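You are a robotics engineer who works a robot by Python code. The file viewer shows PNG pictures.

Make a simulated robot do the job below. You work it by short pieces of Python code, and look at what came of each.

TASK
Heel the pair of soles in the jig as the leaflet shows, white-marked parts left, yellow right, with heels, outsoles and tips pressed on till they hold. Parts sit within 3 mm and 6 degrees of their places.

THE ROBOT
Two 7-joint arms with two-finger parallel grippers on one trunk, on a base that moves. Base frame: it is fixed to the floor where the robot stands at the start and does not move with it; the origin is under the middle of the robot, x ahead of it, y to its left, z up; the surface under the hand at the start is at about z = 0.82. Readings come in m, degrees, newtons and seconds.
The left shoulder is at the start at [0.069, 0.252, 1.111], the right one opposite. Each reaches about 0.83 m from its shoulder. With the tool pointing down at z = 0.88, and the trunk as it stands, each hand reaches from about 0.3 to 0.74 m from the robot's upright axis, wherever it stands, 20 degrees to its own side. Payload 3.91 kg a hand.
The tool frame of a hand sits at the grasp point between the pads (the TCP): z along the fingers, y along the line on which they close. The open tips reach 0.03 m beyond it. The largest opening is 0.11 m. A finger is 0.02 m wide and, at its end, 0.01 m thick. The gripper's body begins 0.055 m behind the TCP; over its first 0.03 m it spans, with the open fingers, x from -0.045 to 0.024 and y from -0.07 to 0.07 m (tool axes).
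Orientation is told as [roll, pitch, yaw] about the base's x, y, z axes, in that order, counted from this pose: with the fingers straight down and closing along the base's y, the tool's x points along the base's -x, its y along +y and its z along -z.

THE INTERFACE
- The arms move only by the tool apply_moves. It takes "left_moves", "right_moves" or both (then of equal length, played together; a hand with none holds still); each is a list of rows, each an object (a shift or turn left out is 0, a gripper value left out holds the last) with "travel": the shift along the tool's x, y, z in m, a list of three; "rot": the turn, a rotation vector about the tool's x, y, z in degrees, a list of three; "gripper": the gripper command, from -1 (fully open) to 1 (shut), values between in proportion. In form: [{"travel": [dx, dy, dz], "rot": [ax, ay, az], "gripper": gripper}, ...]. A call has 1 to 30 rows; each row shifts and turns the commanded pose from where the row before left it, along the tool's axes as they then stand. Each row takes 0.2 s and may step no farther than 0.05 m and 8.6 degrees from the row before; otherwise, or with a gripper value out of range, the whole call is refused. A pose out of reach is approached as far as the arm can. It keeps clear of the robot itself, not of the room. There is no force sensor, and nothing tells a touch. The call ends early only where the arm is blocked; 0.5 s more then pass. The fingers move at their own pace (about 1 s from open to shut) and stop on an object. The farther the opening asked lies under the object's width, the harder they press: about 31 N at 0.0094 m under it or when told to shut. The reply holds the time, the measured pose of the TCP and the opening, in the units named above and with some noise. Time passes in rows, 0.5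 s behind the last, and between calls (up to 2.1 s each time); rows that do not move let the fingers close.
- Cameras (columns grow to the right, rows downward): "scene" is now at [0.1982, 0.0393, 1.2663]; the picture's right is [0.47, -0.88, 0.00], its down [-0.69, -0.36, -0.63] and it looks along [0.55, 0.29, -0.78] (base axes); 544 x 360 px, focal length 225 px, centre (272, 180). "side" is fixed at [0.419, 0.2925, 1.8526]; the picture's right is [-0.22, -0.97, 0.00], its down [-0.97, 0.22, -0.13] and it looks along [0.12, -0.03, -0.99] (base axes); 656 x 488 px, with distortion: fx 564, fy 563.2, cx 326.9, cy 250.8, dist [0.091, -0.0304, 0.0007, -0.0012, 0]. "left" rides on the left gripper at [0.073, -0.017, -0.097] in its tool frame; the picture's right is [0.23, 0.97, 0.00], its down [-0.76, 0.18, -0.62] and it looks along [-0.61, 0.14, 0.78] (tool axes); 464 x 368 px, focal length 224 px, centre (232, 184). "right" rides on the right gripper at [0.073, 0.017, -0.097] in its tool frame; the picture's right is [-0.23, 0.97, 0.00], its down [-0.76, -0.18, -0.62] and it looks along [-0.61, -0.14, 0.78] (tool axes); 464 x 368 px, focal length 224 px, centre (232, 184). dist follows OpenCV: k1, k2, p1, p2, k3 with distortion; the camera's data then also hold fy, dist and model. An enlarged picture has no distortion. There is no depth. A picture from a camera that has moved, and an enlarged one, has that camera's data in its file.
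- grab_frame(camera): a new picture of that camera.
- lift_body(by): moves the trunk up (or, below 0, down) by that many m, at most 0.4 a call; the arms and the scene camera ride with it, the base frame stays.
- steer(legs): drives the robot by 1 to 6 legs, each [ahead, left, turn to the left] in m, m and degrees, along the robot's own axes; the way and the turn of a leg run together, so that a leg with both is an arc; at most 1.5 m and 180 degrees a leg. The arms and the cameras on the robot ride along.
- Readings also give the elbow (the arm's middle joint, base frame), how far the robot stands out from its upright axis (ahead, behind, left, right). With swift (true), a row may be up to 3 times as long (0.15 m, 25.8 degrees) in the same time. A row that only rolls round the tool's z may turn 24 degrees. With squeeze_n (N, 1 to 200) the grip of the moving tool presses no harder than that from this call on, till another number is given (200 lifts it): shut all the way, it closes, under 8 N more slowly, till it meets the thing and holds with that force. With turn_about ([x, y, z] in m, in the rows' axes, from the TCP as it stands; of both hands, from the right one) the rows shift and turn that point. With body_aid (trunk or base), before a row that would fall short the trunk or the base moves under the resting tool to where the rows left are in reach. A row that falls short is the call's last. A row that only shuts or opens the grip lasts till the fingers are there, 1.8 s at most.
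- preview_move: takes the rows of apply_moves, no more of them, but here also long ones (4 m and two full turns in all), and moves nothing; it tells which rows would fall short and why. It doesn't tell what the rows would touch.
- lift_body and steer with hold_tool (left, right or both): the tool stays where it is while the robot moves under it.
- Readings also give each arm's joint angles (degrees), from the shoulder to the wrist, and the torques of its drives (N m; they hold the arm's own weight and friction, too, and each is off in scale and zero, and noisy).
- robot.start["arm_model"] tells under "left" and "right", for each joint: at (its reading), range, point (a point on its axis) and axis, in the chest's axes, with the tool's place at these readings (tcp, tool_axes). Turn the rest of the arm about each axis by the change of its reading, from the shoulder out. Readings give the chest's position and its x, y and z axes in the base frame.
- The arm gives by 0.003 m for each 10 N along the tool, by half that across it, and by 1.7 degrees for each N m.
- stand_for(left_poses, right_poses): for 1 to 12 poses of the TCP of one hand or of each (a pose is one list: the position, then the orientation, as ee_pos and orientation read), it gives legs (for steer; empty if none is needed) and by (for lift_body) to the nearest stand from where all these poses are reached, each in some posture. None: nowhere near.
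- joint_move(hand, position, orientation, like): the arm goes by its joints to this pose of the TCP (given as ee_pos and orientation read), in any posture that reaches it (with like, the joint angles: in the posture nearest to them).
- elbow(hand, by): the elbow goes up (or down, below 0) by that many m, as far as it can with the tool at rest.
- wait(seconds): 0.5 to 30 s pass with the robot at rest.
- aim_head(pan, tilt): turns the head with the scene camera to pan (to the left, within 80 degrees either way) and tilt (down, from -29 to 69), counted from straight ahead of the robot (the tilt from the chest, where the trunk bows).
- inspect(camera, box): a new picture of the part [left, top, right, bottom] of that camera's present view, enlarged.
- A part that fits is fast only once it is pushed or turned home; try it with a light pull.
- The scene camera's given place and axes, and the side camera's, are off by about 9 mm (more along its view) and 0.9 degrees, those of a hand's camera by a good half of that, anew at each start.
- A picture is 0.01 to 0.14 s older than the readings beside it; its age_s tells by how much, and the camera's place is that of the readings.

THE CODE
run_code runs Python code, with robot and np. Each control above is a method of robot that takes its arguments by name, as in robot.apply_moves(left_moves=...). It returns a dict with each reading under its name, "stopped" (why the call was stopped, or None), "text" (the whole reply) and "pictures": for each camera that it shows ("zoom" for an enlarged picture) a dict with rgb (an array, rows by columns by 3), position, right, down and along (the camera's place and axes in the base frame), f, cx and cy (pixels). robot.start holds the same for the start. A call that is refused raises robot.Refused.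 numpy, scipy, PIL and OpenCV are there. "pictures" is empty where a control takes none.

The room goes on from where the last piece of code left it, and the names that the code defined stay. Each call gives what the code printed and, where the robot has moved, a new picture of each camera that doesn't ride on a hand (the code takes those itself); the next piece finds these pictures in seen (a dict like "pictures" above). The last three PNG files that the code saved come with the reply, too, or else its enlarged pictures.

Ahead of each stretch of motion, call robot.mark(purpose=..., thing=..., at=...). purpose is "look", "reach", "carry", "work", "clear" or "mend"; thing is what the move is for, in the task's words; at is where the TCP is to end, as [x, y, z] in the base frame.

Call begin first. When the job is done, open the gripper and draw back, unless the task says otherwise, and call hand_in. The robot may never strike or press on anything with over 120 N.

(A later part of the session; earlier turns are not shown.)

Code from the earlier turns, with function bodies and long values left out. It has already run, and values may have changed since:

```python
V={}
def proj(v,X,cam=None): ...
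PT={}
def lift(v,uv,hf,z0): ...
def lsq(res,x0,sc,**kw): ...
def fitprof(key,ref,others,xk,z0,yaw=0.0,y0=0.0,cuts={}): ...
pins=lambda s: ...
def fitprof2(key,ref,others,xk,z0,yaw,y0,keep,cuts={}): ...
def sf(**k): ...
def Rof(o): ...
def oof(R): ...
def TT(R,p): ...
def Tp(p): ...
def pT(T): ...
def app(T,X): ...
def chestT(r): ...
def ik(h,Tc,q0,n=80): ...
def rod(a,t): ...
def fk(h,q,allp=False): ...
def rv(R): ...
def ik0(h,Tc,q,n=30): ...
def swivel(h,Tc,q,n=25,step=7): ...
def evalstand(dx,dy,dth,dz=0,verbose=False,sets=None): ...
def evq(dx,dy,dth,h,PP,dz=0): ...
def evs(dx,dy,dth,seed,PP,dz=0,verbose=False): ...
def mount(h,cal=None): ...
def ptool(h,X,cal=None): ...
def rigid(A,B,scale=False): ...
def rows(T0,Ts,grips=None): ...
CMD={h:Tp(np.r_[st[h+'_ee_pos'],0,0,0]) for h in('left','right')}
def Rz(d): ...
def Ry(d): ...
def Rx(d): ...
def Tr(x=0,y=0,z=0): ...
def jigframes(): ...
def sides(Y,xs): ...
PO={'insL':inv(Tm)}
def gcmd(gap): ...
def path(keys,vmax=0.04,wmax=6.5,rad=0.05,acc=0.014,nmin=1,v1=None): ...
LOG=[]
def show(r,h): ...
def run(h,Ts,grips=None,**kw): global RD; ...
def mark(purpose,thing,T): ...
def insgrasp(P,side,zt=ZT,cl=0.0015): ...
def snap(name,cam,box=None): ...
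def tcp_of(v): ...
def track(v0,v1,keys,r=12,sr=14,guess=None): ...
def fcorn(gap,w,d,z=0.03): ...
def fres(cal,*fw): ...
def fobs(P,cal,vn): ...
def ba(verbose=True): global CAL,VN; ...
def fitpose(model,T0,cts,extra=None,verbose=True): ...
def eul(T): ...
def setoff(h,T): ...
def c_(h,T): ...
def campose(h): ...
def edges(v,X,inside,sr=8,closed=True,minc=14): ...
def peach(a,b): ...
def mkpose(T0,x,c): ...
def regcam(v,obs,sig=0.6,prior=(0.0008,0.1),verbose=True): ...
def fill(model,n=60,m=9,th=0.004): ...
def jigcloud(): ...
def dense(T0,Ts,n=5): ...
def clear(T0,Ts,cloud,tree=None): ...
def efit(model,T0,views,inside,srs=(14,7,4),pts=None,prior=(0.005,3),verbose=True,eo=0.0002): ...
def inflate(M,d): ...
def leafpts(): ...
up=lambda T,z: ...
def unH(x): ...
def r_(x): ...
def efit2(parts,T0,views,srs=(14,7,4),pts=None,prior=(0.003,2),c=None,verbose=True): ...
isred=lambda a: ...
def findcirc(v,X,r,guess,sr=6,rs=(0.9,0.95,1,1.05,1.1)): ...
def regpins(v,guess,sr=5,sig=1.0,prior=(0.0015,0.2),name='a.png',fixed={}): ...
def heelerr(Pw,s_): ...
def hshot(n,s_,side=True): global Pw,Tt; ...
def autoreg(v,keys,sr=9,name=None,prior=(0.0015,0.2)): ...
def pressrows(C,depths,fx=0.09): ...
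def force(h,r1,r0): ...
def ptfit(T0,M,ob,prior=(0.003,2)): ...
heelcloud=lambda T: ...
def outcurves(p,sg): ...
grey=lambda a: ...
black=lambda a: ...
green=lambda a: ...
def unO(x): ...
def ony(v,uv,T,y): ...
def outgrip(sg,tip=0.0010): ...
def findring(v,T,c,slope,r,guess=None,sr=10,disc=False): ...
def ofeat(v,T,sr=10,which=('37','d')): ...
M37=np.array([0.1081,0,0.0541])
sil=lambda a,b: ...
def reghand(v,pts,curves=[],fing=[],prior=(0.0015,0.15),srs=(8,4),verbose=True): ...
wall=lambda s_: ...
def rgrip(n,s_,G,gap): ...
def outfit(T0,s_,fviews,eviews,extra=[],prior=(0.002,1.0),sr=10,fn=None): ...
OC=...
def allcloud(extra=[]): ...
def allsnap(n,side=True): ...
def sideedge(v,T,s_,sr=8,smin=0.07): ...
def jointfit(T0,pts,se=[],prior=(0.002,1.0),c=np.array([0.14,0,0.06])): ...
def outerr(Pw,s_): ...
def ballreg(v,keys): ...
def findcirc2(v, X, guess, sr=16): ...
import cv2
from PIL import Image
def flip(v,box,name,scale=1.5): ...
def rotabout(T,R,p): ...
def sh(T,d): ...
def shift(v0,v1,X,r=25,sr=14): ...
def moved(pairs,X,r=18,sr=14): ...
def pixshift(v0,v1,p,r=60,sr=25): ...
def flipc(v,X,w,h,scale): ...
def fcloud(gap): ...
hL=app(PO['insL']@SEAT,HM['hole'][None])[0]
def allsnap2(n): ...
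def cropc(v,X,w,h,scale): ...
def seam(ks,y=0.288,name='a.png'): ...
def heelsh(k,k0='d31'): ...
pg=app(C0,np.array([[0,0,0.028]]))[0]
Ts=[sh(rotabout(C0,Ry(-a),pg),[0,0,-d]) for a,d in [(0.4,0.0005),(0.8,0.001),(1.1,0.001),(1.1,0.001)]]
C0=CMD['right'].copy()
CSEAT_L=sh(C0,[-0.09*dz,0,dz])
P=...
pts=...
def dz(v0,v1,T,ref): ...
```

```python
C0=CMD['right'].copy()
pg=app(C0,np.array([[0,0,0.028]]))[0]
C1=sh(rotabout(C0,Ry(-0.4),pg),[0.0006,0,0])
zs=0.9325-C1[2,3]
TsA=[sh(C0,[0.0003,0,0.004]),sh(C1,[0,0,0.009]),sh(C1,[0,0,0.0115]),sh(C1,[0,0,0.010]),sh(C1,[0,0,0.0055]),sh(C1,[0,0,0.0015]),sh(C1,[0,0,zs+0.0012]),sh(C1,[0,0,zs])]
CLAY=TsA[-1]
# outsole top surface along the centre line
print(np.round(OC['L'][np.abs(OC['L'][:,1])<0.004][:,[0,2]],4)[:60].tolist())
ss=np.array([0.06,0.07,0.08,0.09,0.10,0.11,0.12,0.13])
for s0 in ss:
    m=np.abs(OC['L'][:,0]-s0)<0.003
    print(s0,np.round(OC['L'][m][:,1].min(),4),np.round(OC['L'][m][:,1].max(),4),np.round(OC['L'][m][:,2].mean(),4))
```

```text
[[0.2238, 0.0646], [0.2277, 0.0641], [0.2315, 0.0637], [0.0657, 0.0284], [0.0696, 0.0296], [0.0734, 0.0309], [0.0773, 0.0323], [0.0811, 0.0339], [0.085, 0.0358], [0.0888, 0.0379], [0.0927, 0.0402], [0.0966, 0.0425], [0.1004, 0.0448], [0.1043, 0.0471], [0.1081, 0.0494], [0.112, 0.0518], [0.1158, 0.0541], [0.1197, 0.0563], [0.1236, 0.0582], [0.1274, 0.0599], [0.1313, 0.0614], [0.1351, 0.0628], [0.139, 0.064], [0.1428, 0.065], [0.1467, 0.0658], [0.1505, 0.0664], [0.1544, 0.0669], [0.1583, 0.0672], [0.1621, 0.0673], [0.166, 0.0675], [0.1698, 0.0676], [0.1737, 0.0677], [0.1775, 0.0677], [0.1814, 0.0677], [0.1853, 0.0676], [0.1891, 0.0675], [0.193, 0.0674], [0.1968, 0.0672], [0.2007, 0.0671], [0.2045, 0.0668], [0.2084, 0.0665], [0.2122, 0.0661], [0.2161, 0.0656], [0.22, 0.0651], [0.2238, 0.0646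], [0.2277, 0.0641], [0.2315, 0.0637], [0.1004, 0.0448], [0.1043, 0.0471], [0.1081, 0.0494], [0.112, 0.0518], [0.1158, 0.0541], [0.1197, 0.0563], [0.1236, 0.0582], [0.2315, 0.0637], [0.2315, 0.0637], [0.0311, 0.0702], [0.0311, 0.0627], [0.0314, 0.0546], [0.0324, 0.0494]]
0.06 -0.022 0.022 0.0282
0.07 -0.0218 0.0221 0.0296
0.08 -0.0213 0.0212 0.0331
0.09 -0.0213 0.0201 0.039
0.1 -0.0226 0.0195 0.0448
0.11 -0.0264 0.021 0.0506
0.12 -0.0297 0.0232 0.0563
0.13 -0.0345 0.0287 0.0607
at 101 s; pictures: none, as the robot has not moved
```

```python
def pressPose(T,s0,ztop,lean,yaw):
    P=Tp([0,0,0,0,-lean,yaw]); X=app(T,np.array([[s0,0,ztop]]))[0]
    P[:3,3]=X-P[:3,:3]@np.array([-0.009,0,0.0295]); return P
PP=pressPose(PO['insL'],0.098,0.0477+0.0025,14,2.0); print(pT(PP),PP[:3,2])
PPh=sh(PP,-0.006*PP[:3,2])
K1=sh(CLAY,[-0.002,0,0.028])
K2=sh(PP,-0.042*PP[:3,2]+np.array([0.012,0,0]))
TsB=path([CLAY,K1,K2,PPh],vmax=0.022,rad=0.018,acc=0.009)
gs=np.clip(np.array([0.09,0.085]+[0.085-0.022*(i+1) for i in range(len(TsB)-2)]),0,1)
AC4=allcloud([app(PO['insR'],OC['R']),app(sh(PO['insL'],[0,0,0.007]),OC['L'])])
for T,g in zip(TsB,gs): print(pT(T),round(g,3),[round(AC4.query(app(T,fcloud(gg)))[0].min()*1000,1) for gg in (g,min(0.09,g+0.03),0.09,0.0)])
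pv=robot.preview_move(right_moves=rows(CMD['right'],TsA[-2:]+TsB+[sh(PP,0.02*PP[:3,2])])); print(pv['text'][:400])
```

```text
[  0.4841   0.2876   0.9106   0.     -14.       2.    ] [ 0.2418  0.0084 -0.9703]
[ 0.5609  0.2873  0.9385 -0.5187 -4.6309  4.6246] 0.09 [np.float64(6.8), np.float64(6.8), np.float64(6.8), np.float64(0.5)]
[ 0.5579  0.2873  0.9526 -0.5104 -4.8872  4.5547] 0.085 [np.float64(15.2), np.float64(16.0), np.float64(16.0), np.float64(14.5)]
[ 0.5391  0.2873  0.958  -0.4197 -7.2238  3.9134] 0.063 [np.float64(20.2), np.float64(22.0), np.float64(22.0), np.float64(22.0)]
[ 0.5182  0.2873  0.9554 -0.2834 -9.8859  3.173 ] 0.041 [np.float64(21.2), np.float64(20.8), np.float64(22.0), np.float64(23.8)]
[  0.4974   0.2872   0.9524  -0.1117 -12.53     2.4238] 0.019 [np.float64(28.6), np.float64(28.2), np.float64(28.6), np.float64(28.6)]
[  0.4847   0.2873   0.937   -0.0018 -13.9778   2.0064] 0.0 [np.float64(21.3), np.float64(21.1), np.float64(27.4), np.float64(21.3)]
[  0.4832   0.2875   0.9225  -0.     -14.       2.    ] 0.0 [np.float64(9.9), np.float64(9.5), np.float64(22.7), np.float64(9.9)]
[  0.4826   0.2875   0.9165  -0.     -14.       2.    ] 0.0 [np.float64(5.0), np.float64(5.1), np.float64(22.2), np.float64(5.0)]
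every row is in reach
at 101 s; pictures: scene, side
```

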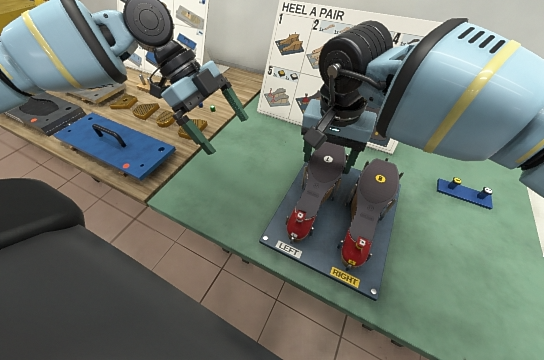

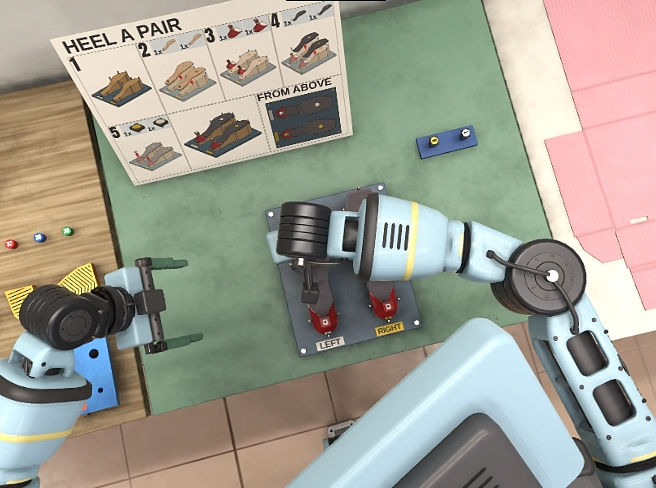

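```python
mark('mend','white-marked outsole',CLAY)
r=run('right',TsA)
allsnap2(40); heelsh('d40')
r=run('right',[CLAY],[gcmd(0.09)])
allsnap2(41); heelsh('d41')
seam(['l39b','l40b','l41b'])
dz('l38b','l40b',PO['insL'],['Lt0','Lh_l','Rb_r']); dz('l38b','l41b',PO['insL'],['Lt0','Lh_l','Rb_r'])
Image.fromarray(np.vstack([np.hstack([cropc(k,[0.43,0.288,0.9],100,110,4) for k in ks]) for ks in [['d39','d40','d41'],['s39','s40','s41']]])).save('b.png')
```

```text
t 102.9 stopped None | cmd [ 0.5614  0.2873  0.9325 -0.5187 -4.6309  4.6246] | meas-cmd mm [-1.4  1.1 -1.1] [0.02 0.23 0.28] gap 0.0731
  q [121.2, -5.5, -90.5, 65.5, -92.1, 88.9, -113.8] tq [18.93, 0.12, 6.91, -1.16, 0.01, 0.46, -0.2] chest [0.0707, 0.2, 1.1171]
r40 tcp by camera pose [ 0.5609  0.2889  0.9323 -0.5567 -4.3298  4.8261]
s40 [0.2187 0.2386 1.2633] [ 0.5547  0.2933 -0.7786]
d40 [0.419  0.2925 1.8526] [ 0.1235 -0.0284 -0.9919]
l40 tcp by camera pose [  0.5084   0.5074   0.9653  -0.013  -34.7967 -89.775 ]
reg s40 8 rms 0.25 [-0.17  0.14 -0.27] [ 0.01 -0.02  0.01]
reg l40 7 rms 0.63 [ 1.78  0.29 -0.7 ] [-0.18  0.12 -0.  ]
r40 tcp by camera pose [ 0.5609  0.2889  0.9323 -0.5567 -4.3298  4.8261]
l40b tcp by camera pose [  0.5084   0.5074   0.9653  -0.013  -34.7967 -89.775 ]
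d40 hole [-0.01  0.16] label [-0.01 -0.01]
t 103.5 stopped None | cmd [ 0.5614  0.2873  0.9325 -0.5187 -4.6309  4.6246] | meas-cmd mm [-1.3  0.8 -0.7] [ 0.22 -0.07  0.18] gap 0.0899
  q [121.2, -5.1, -90.5, 66.3, -92.4, 88.6, -113.3] tq [20.19, -0.62, 6.59, -1.74, -0.01, 0.24, -0.11] chest [0.0708, 0.2, 1.1171]
r41 tcp by camera pose [ 0.5614  0.2888  0.9317 -0.2719 -4.756   4.8555]
s41 [0.2188 0.2385 1.2632] [ 0.5547  0.2933 -0.7786]
d41 [0.419  0.2925 1.8526] [ 0.1235 -0.0284 -0.9919]
l41 tcp by camera pose [  0.5085   0.5074   0.9653  -0.017  -34.7956 -89.7692]
reg s41 8 rms 0.25 [-0.11 -0.   -0.31] [ 0.01 -0.02  0.01]
reg l41 6 rms 0.50 [ 2.17  0.53 -0.24] [-0.13  0.15 -0.05]
r41 tcp by camera pose [ 0.5614  0.2888  0.9317 -0.2719 -4.756   4.8555]
l41b tcp by camera pose [  0.5085   0.5074   0.9653  -0.017  -34.7956 -89.7692]
d41 hole [-0.   -0.21] label [-0.03 -0.13]
l38b l40b {'toe': ([0.93, 1.54], 0.98), 'tread rear': ([0.24, 1.46], 0.91), '37': ([0.1, 1.54], 0.88), 'manmade': ([0.17, 1.01], 0.95), 'valley': ([2.56, 0.61], 0.71), 'tongue': ([-0.63, -0.02], 0.92)}
l38b l41b {'toe': ([0.83, 0.73], 0.98), 'tread rear': ([0.01, 0.88], 0.95), '37': ([0.04, 0.89], 0.96), 'manmade': ([-0.07, 0.28], 0.96), 'valley': ([1.18, 0.38], 0.77), 'tongue': ([-0.35, 0.02], 0.93)}
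at 104 s; pictures: scene, side, a.png, b.png
```

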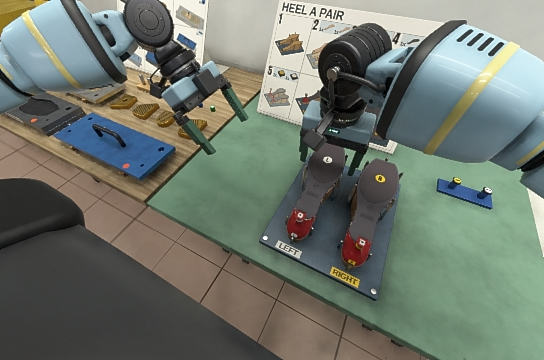

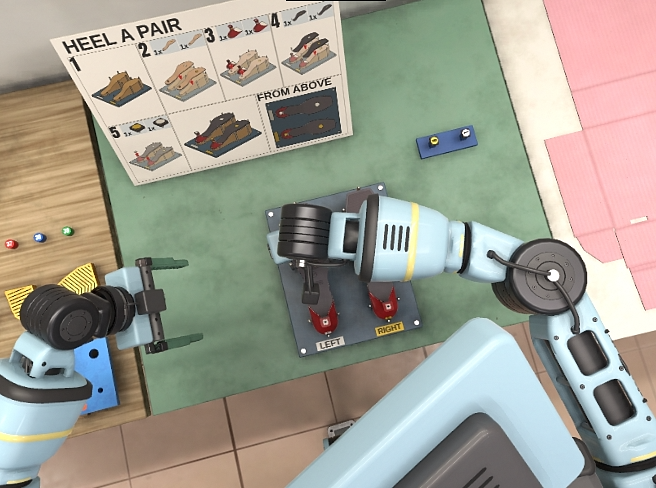

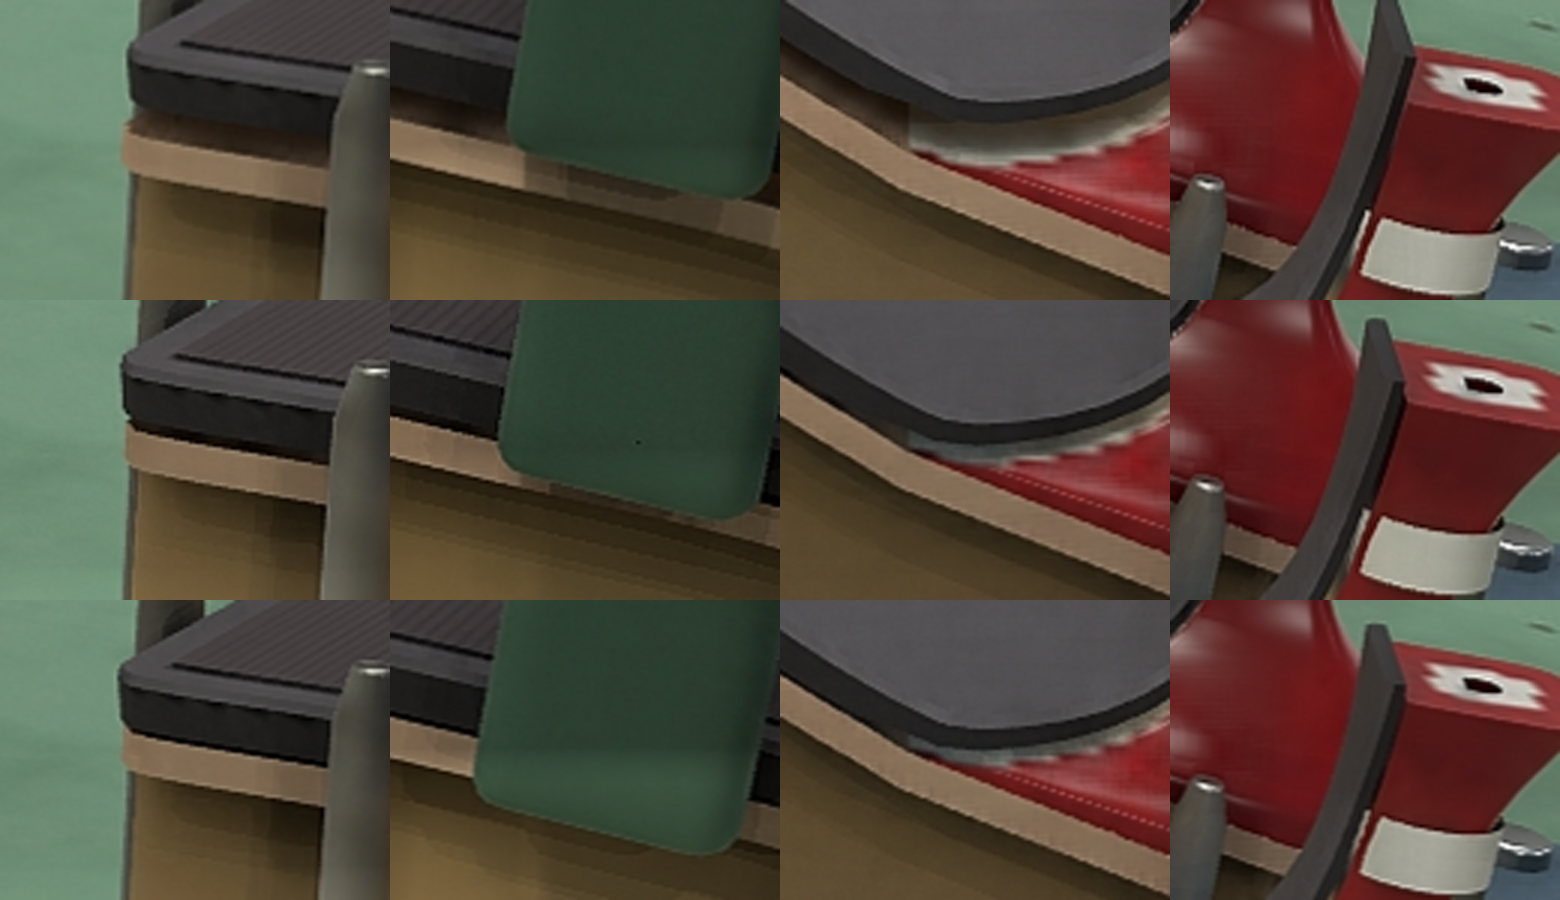

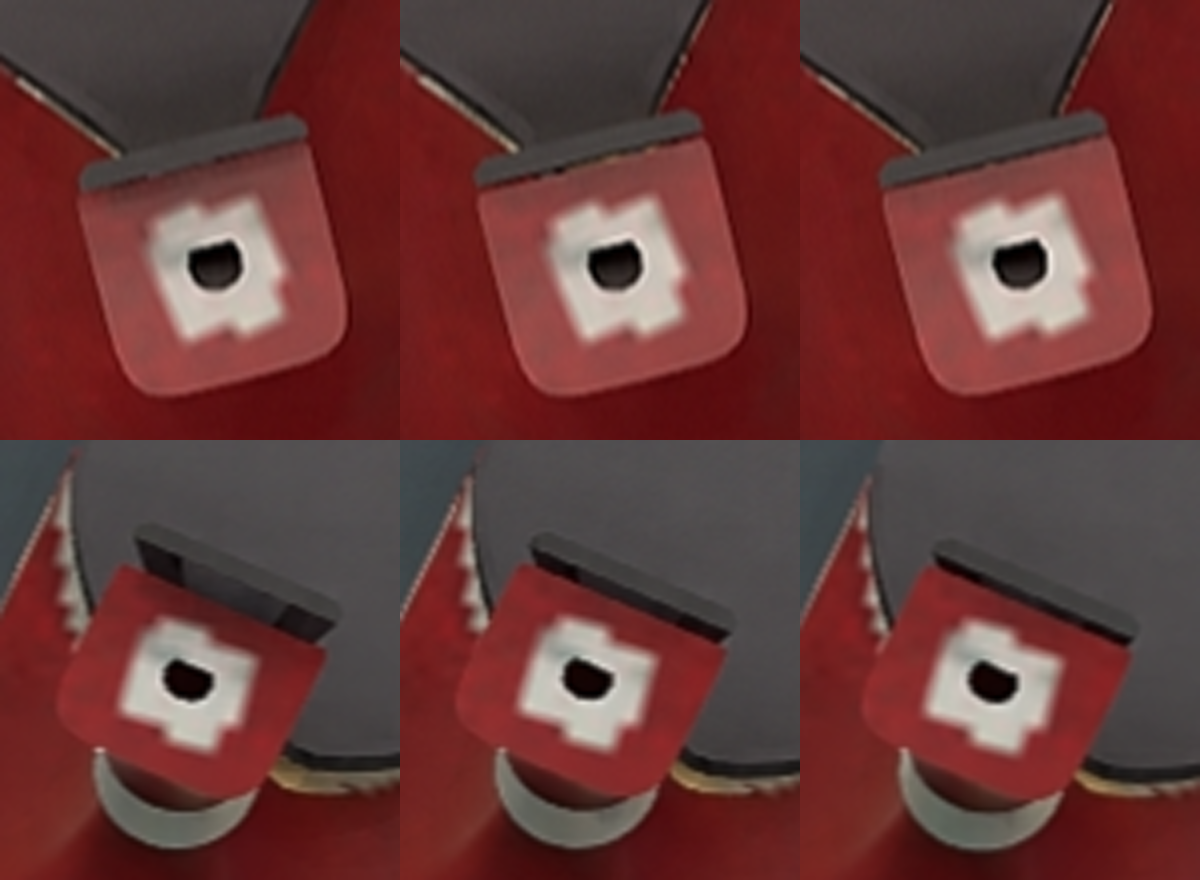

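```python
PP=pressPose(PO['insL'],0.097,0.0471+0.0012,14,2.0)
PP=sh(PP,[0,-0.001,0])
PPh=sh(PP,-0.004*PP[:3,2])
K2=sh(PP,-0.044*PP[:3,2]+np.array([0.012,0,0]))
TsB=path([CLAY,K1,K2,PPh],vmax=0.02,rad=0.018,acc=0.009)
print(len(TsB))
g=[gcmd(0.09),gcmd(0.09)]+[1.0]*(len(TsB)-2)
mark('reach','white-marked outsole',PP)
r=run('right',TsB+[PPh],g+[1.0])
allsnap2(42)
flip('l42b',[850,800,1850,1350],'a.png',1.55)
Image.fromarray(V['s42']['rgb'][775:1675,1584:2584]).save('c.png')
Image.fromarray(cv2.resize(V['r42']['rgb'][:1400,500:],None,fx=0.6,fy=0.6,interpolation=cv2.INTER_AREA)).save('b.png')
```

```text
9
t 105.8 stopped None | cmd [  0.4821   0.2865   0.9126   0.     -14.       2.    ] | meas-cmd mm [-0.6  1.9 -1.7] [ 0.1 -0.1  0. ] gap 0.0
  q [121.7, -0.4, -94.6, 93.1, -102.0, 85.7, -87.6] tq [17.74, 0.06, 8.26, -1.16, -0.05, 0.3, -0.16] chest [0.0708, 0.2, 1.1171]
r42 tcp by camera pose [  0.4811   0.2884   0.9121   0.0334 -14.2369   2.0179]
s42 [0.2188 0.2385 1.2632] [ 0.5546  0.2934 -0.7787]
d42 [0.419  0.2925 1.8526] [ 0.1235 -0.0284 -0.9919]
l42 tcp by camera pose [  0.5085   0.5074   0.9653  -0.0174 -34.7893 -89.7691]
reg s42 4 rms 0.16 [ 0.17  0.11 -0.44] [0.02 0.01 0.01]
reg l42 8 rms 0.72 [ 1.84  0.3  -0.84] [-0.18  0.11 -0.  ]
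r42 tcp by camera pose [  0.4811   0.2884   0.9121   0.0334 -14.2369   2.0179]
l42b tcp by camera pose [  0.5085   0.5074   0.9653  -0.0174 -34.7893 -89.7691]
at 106 s; pictures: scene, side, a.png, c.png, b.png
```

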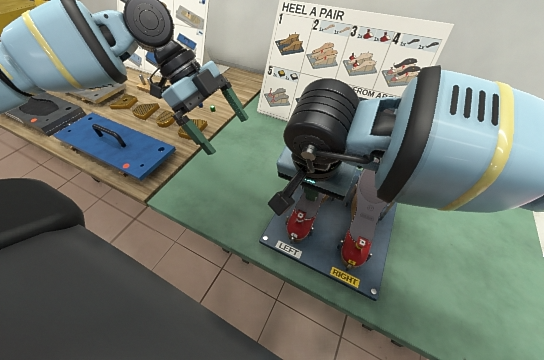

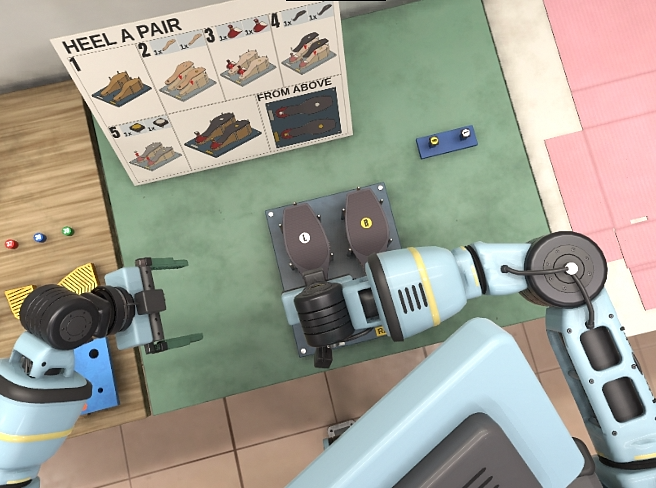

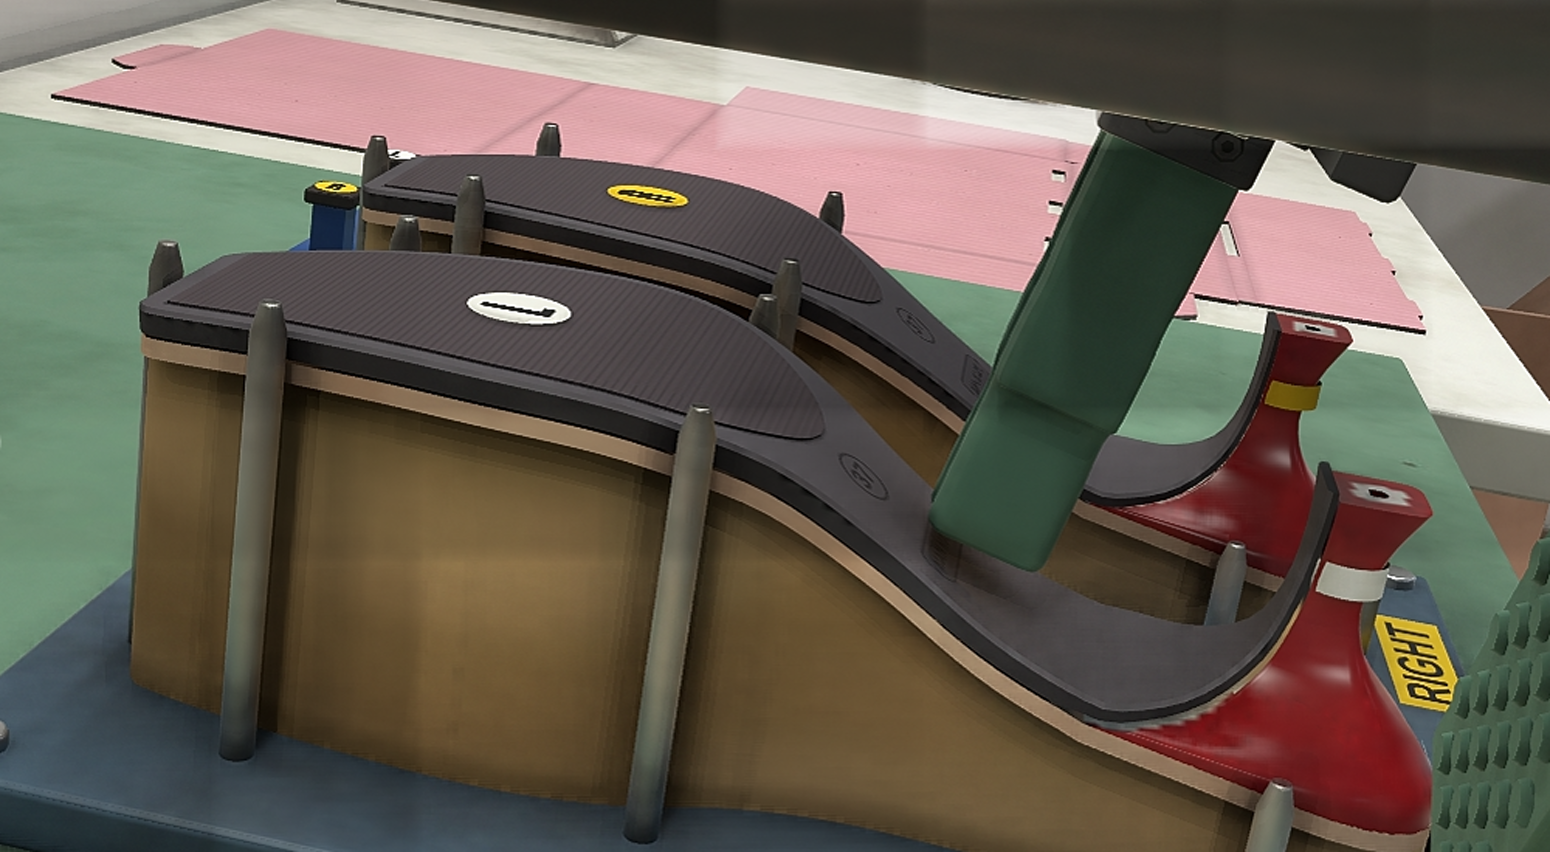

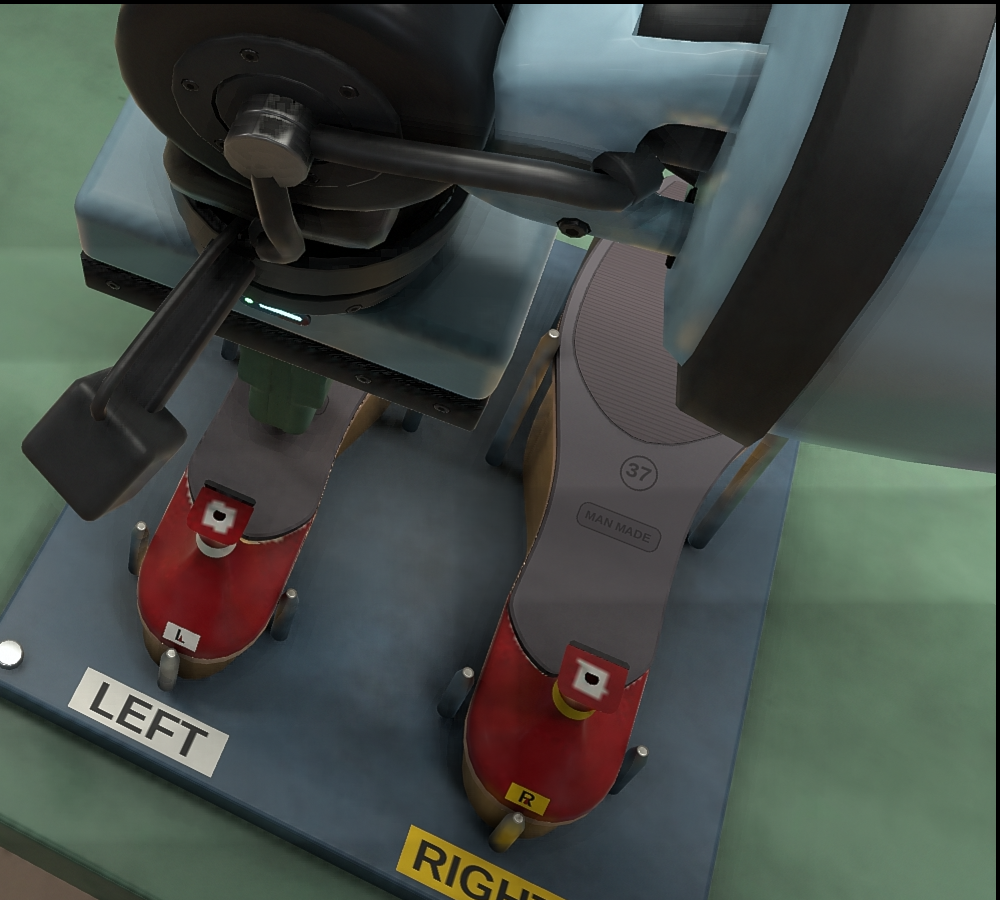

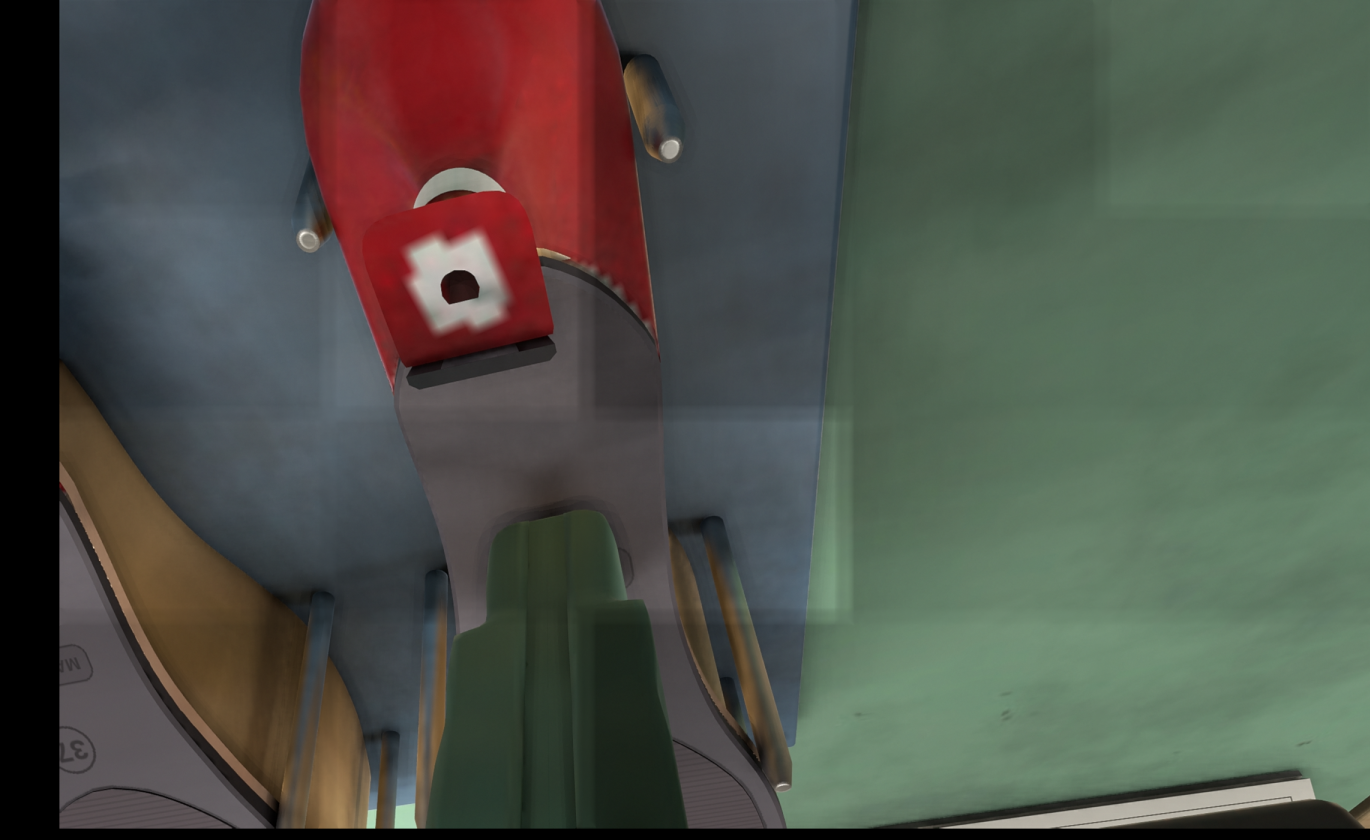

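```python
ax=PP[:3,2]
Ts=[sh(PP,d*ax) for d in (-0.0005,0.003,0.007,0.011,0.015,0.017,0.017)]
mark('work','white-marked outsole',Ts[-1])
r=run('right',Ts)
print(force('right',LOG[-1][2],LOG[-2][2]))
allsnap2(43)
seam(['l38b','l42b','l43b'])
dz('l42b','l43b',PO['insL'],['Lt0','Lh_l','Rb_r'])
flip('l43b',[850,800,1850,1350],'b.png',1.55)
Image.fromarray(np.hstack([V[k]['rgb'][200:750,1000:1550] for k in ['r42','r43']])).save('c.png')
```

```text
t 107.2 stopped None | cmd [  0.4872   0.2867   0.8923   0.     -14.       2.    ] | meas-cmd mm [-5.7  1.7 15.1] [ 0.2 -1.1  0. ] gap 0.0
  q [121.2, -0.4, -95.2, 93.0, -103.4, 85.0, -87.4] tq [6.71, 0.55, -2.57, -2.67, -0.07, -0.66, -0.15] chest [0.069, 0.1982, 1.1176]
(array([  7.8012,   4.2296, -32.9023]), array([ 0.3951,  0.0127,  0.3388, -0.0176, -0.0498,  0.0015,  0.    ]), array([-11.03,   0.49, -10.83,  -1.51,  -0.02,  -0.96,   0.01]))
r43 tcp by camera pose [  0.4828   0.2865   0.9074   0.1876 -15.1715   1.9891]
s43 [0.2155 0.2375 1.264 ] [ 0.5568  0.294  -0.7769]
d43 [0.419  0.2925 1.8526] [ 0.1235 -0.0284 -0.9919]
l43 tcp by camera pose [  0.5077   0.5079   0.965    0.1513 -34.7438 -89.7131]
reg s43 4 rms 0.11 [ 0.1   0.09 -0.43] [0.01 0.01 0.  ]
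reg l43 8 rms 0.75 [ 0.22 -0.81  0.84] [-0.16  0.13 -0.13]
r43 tcp by camera pose [  0.4828   0.2865   0.9074   0.1876 -15.1715   1.9891]
l43b tcp by camera pose [  0.5077   0.5079   0.965    0.1513 -34.7438 -89.7131]
l42b l43b {'toe': ([-6.54, -1.19], 0.93), 'tread rear': ([0.61, -1.43], 0.9), '37': ([-0.18, -1.27], 0.97), 'manmade': ([-0.28, -3.02], 0.8), 'valley': ([-2.19, -0.81], 0.67), 'tongue': ([-0.11, -0.51], 0.69)}
at 107 s; pictures: scene, side, a.png, b.png, c.png
```

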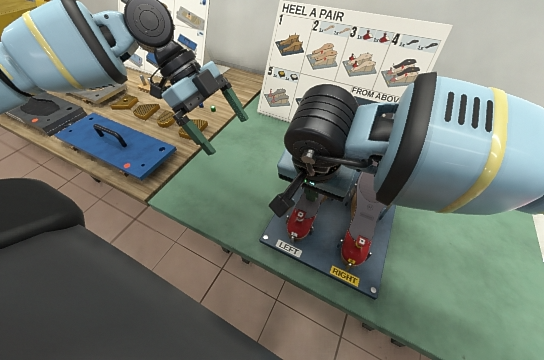

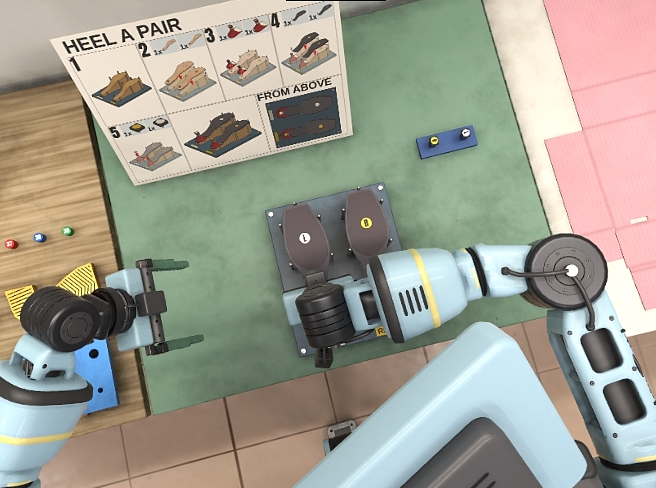

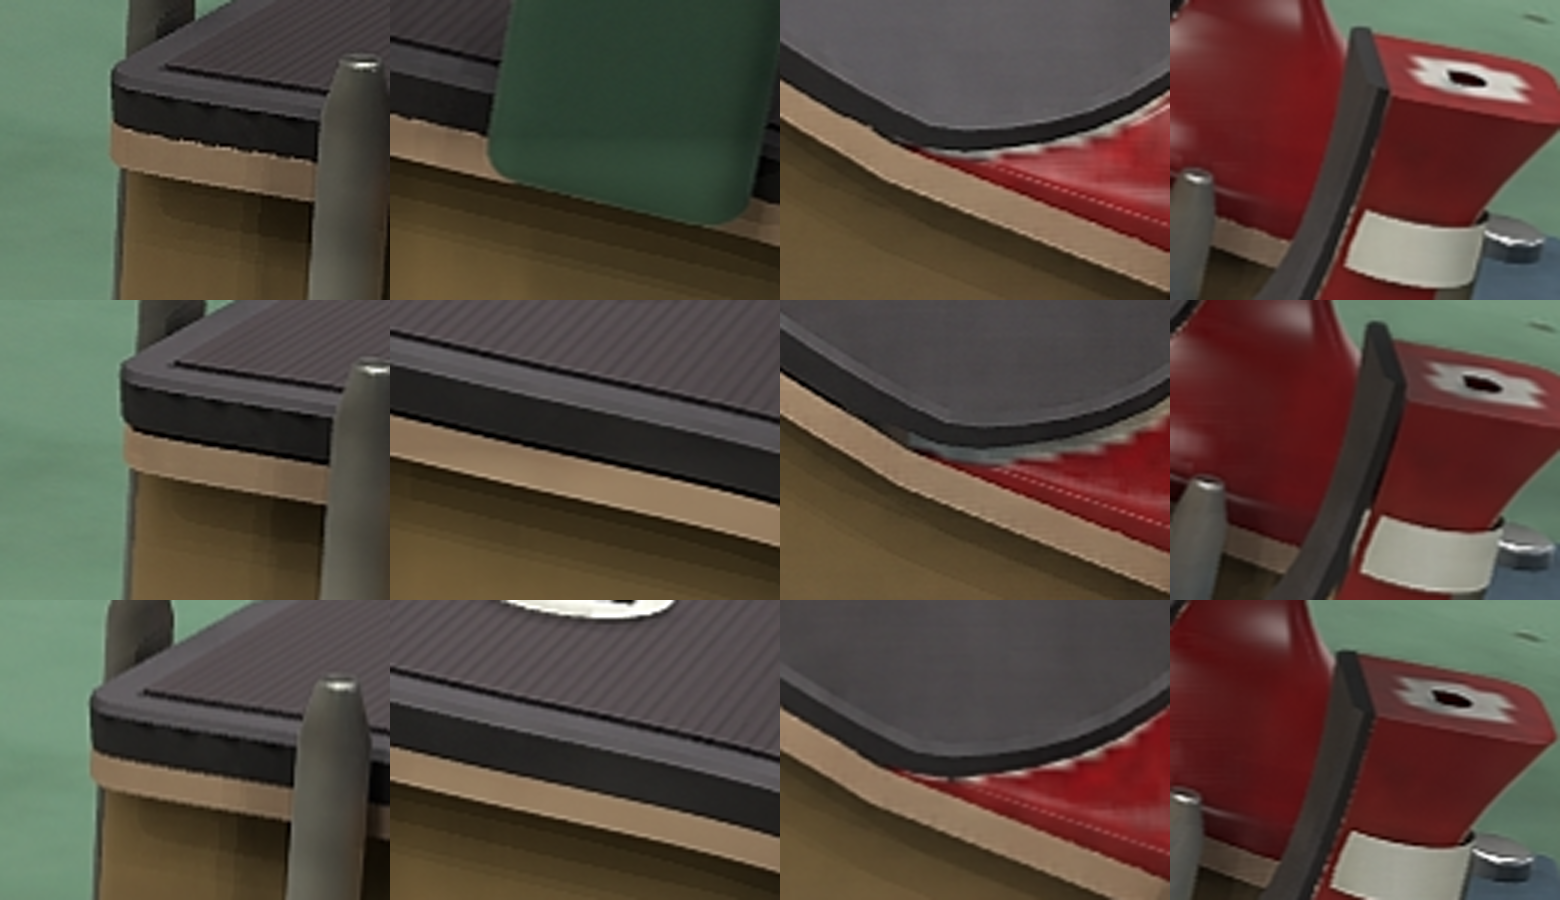

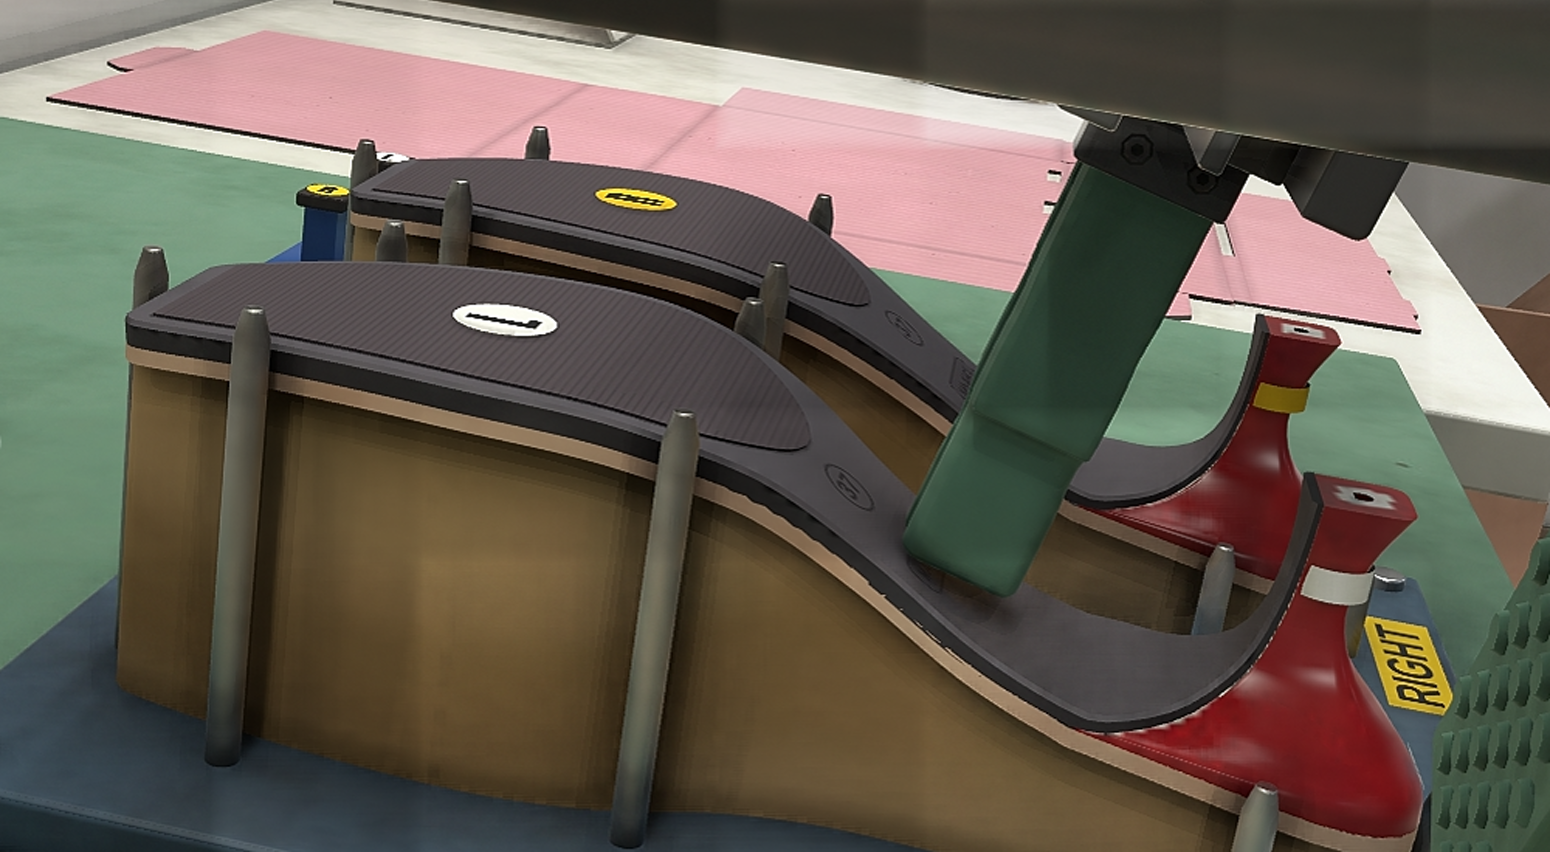

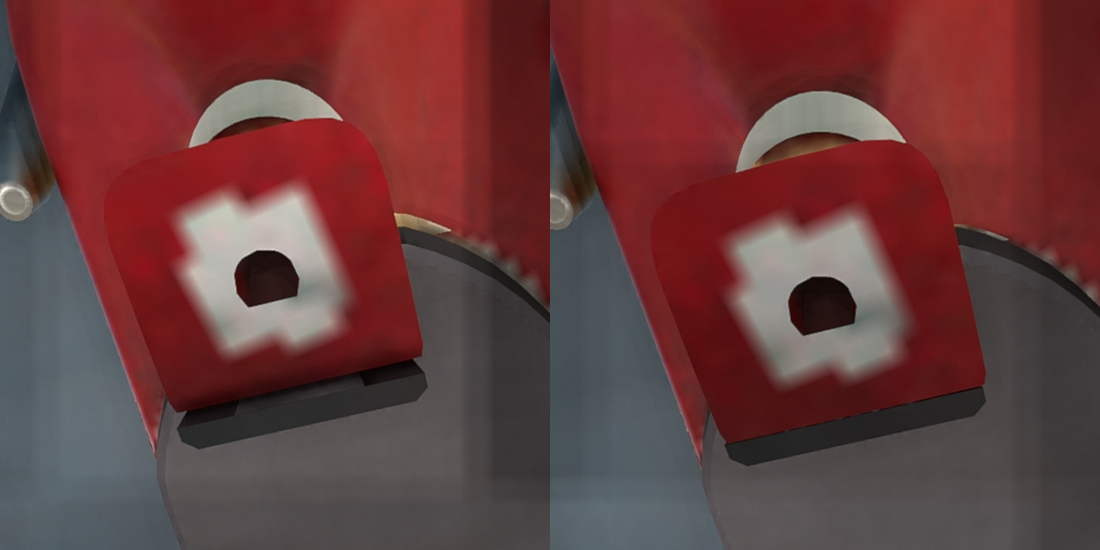

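```python
C0=CMD['right'].copy()
G2=Tp([0.5612,0.2870,0.9333,-0.3,-3.0,4.5])
K1=sh(PP,-0.040*ax)
K2=sh(G2,[-0.045,0,0.028]); K2[:3,:3]=Tp([0,0,0,-0.15,-8,3.3])[:3,:3]
K3=sh(G2,[0,0,0.028])
Ts=[sh(PP,0.008*ax),sh(PP,-0.002*ax)]+path([sh(PP,-0.002*ax),K1,K2,K3,G2],vmax=0.02,rad=0.015,acc=0.009)
g=[1.0,1.0,1.0]+[gcmd(0.09)]*(len(Ts)-3)
AC4=allcloud([app(PO['insR'],OC['R']),app(sh(PO['insL'],[0,0,0.005]),OC['L'])])
for i,T in enumerate(Ts):
    gg=float(np.clip((i-3-3)*0.022,0,0.09))  # slowest opening
    print(pT(T),round(gg,3),[round(AC4.query(app(T,fcloud(x)))[0].min()*1000,1) for x in (gg,min(0.09,gg+0.03),min(0.09,gg+0.06))])
```

```text
[  0.485    0.2866   0.901    0.     -14.       2.    ] 0.0 [np.float64(0.5), np.float64(0.5), np.float64(8.0)]
[  0.4826   0.2865   0.9107   0.     -14.       2.    ] 0.0 [np.float64(2.7), np.float64(2.6), np.float64(8.6)]
[  0.4812   0.2865   0.9161   0.     -14.       2.    ] 0.0 [np.float64(6.9), np.float64(6.9), np.float64(10.7)]
[  0.4779   0.2864   0.9293   0.     -14.       2.    ] 0.0 [np.float64(20.0), np.float64(19.9), np.float64(21.1)]
[  0.4785   0.2863   0.9465  -0.0225 -13.3695   2.1388] 0.0 [np.float64(34.4), np.float64(34.1), np.float64(34.3)]
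[  0.4942   0.2866   0.9542  -0.0906 -11.0866   2.6367] 0.0 [np.float64(33.4), np.float64(33.2), np.float64(31.7)]
[ 0.5112  0.2869  0.9593 -0.1433 -8.7344  3.1474] 0.0 [np.float64(31.4), np.float64(28.2), np.float64(25.8)]
[ 0.5289  0.287   0.9613 -0.2033 -6.5908  3.641 ] 0.022 [np.float64(28.6), np.float64(24.8), np.float64(25.1)]
[ 0.5467  0.287   0.9613 -0.2633 -4.6124  4.1155] 0.044 [np.float64(24.0), np.float64(23.6), np.float64(25.0)]
[ 0.5604  0.287   0.9525 -0.2983 -3.0859  4.4796] 0.066 [np.float64(16.2), np.float64(17.5), np.float64(17.5)]
[ 0.5612  0.287   0.9389 -0.3    -3.      4.5   ] 0.088 [np.float64(6.1), np.float64(7.0), np.float64(7.0)]
[ 0.5612  0.287   0.9333 -0.3    -3.      4.5   ] 0.09 [np.float64(6.8), np.float64(6.8), np.float64(6.8)]
at 107 s; pictures: none, as the robot has not moved
```

```python
g=[1.0,1.0]+[gcmd(0.09)]*(len(Ts)-2)
mark('reach','white-marked outsole',G2)
r=run('right',Ts+[G2],g+[gcmd(0.09)])
allsnap2(44)
ballreg('r44',['Lb_l','Lb_r','Rb_l'])
print(pT(tcp_of('r44')), pT(tcp_of('r37')), pT(tcp_of('r33')))
seam(['l41b','l43b','l44b'])
heelsh('d44')
flip('l44b',[850,800,1850,1350],'b.png',1.55)
```

```text
t 110.0 stopped None | cmd [ 0.5612  0.287   0.9333 -0.3    -3.      4.5   ] | meas-cmd mm [ 0.8 -0.4 -1.3] [ 0.  -0.3  0. ] gap 0.0903
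  q [120.9, -5.6, -90.0, 64.6, -91.5, 89.5, -114.4] tq [20.19, -0.74, 6.86, -0.69, 0.03, 0.23, -0.16] chest [0.0717, 0.1999, 1.1177]
r44 tcp by camera pose [ 0.5603  0.2873  0.9317 -0.3062 -3.2668  4.6158]
s44 [0.2188 0.2385 1.2632] [ 0.5546  0.2934 -0.7787]
d44 [0.419  0.2925 1.8526] [ 0.1235 -0.0284 -0.9919]
l44 tcp by camera pose [  0.5095   0.5064   0.965   -0.0304 -34.8506 -89.6844]
reg s44 8 rms 0.23 [-0.2   0.12 -0.24] [ 0.01 -0.02  0.01]
reg l44 7 rms 0.61 [ 1.09  1.3  -0.44] [-0.14  0.1  -0.11]
r44 tcp by camera pose [ 0.5603  0.2873  0.9317 -0.3062 -3.2668  4.6158]
l44b tcp by camera pose [  0.5095   0.5064   0.965   -0.0304 -34.8506 -89.6844]
reg r44 3 rms 0.35 [ 0.42  0.15 -0.2 ] [ 0.01 -0.01 -0.06]
{'Lb_l': [-0.1, -0.0], 'Lb_r': [0.4, 0.5], 'Rb_l': [-0.3, -0.5]}
[ 0.5607  0.2874  0.9315 -0.299  -3.2733  4.5551] [ 0.5622  0.2889  0.9311  0.0911 -3.1937  4.8367] [ 0.5604  0.288   0.9312 -0.0898 -2.9654  4.449 ]
d44 hole [-0.  -0.2] label [-0.03 -0.13]
at 110 s; pictures: scene, side, a.png, b.png
```

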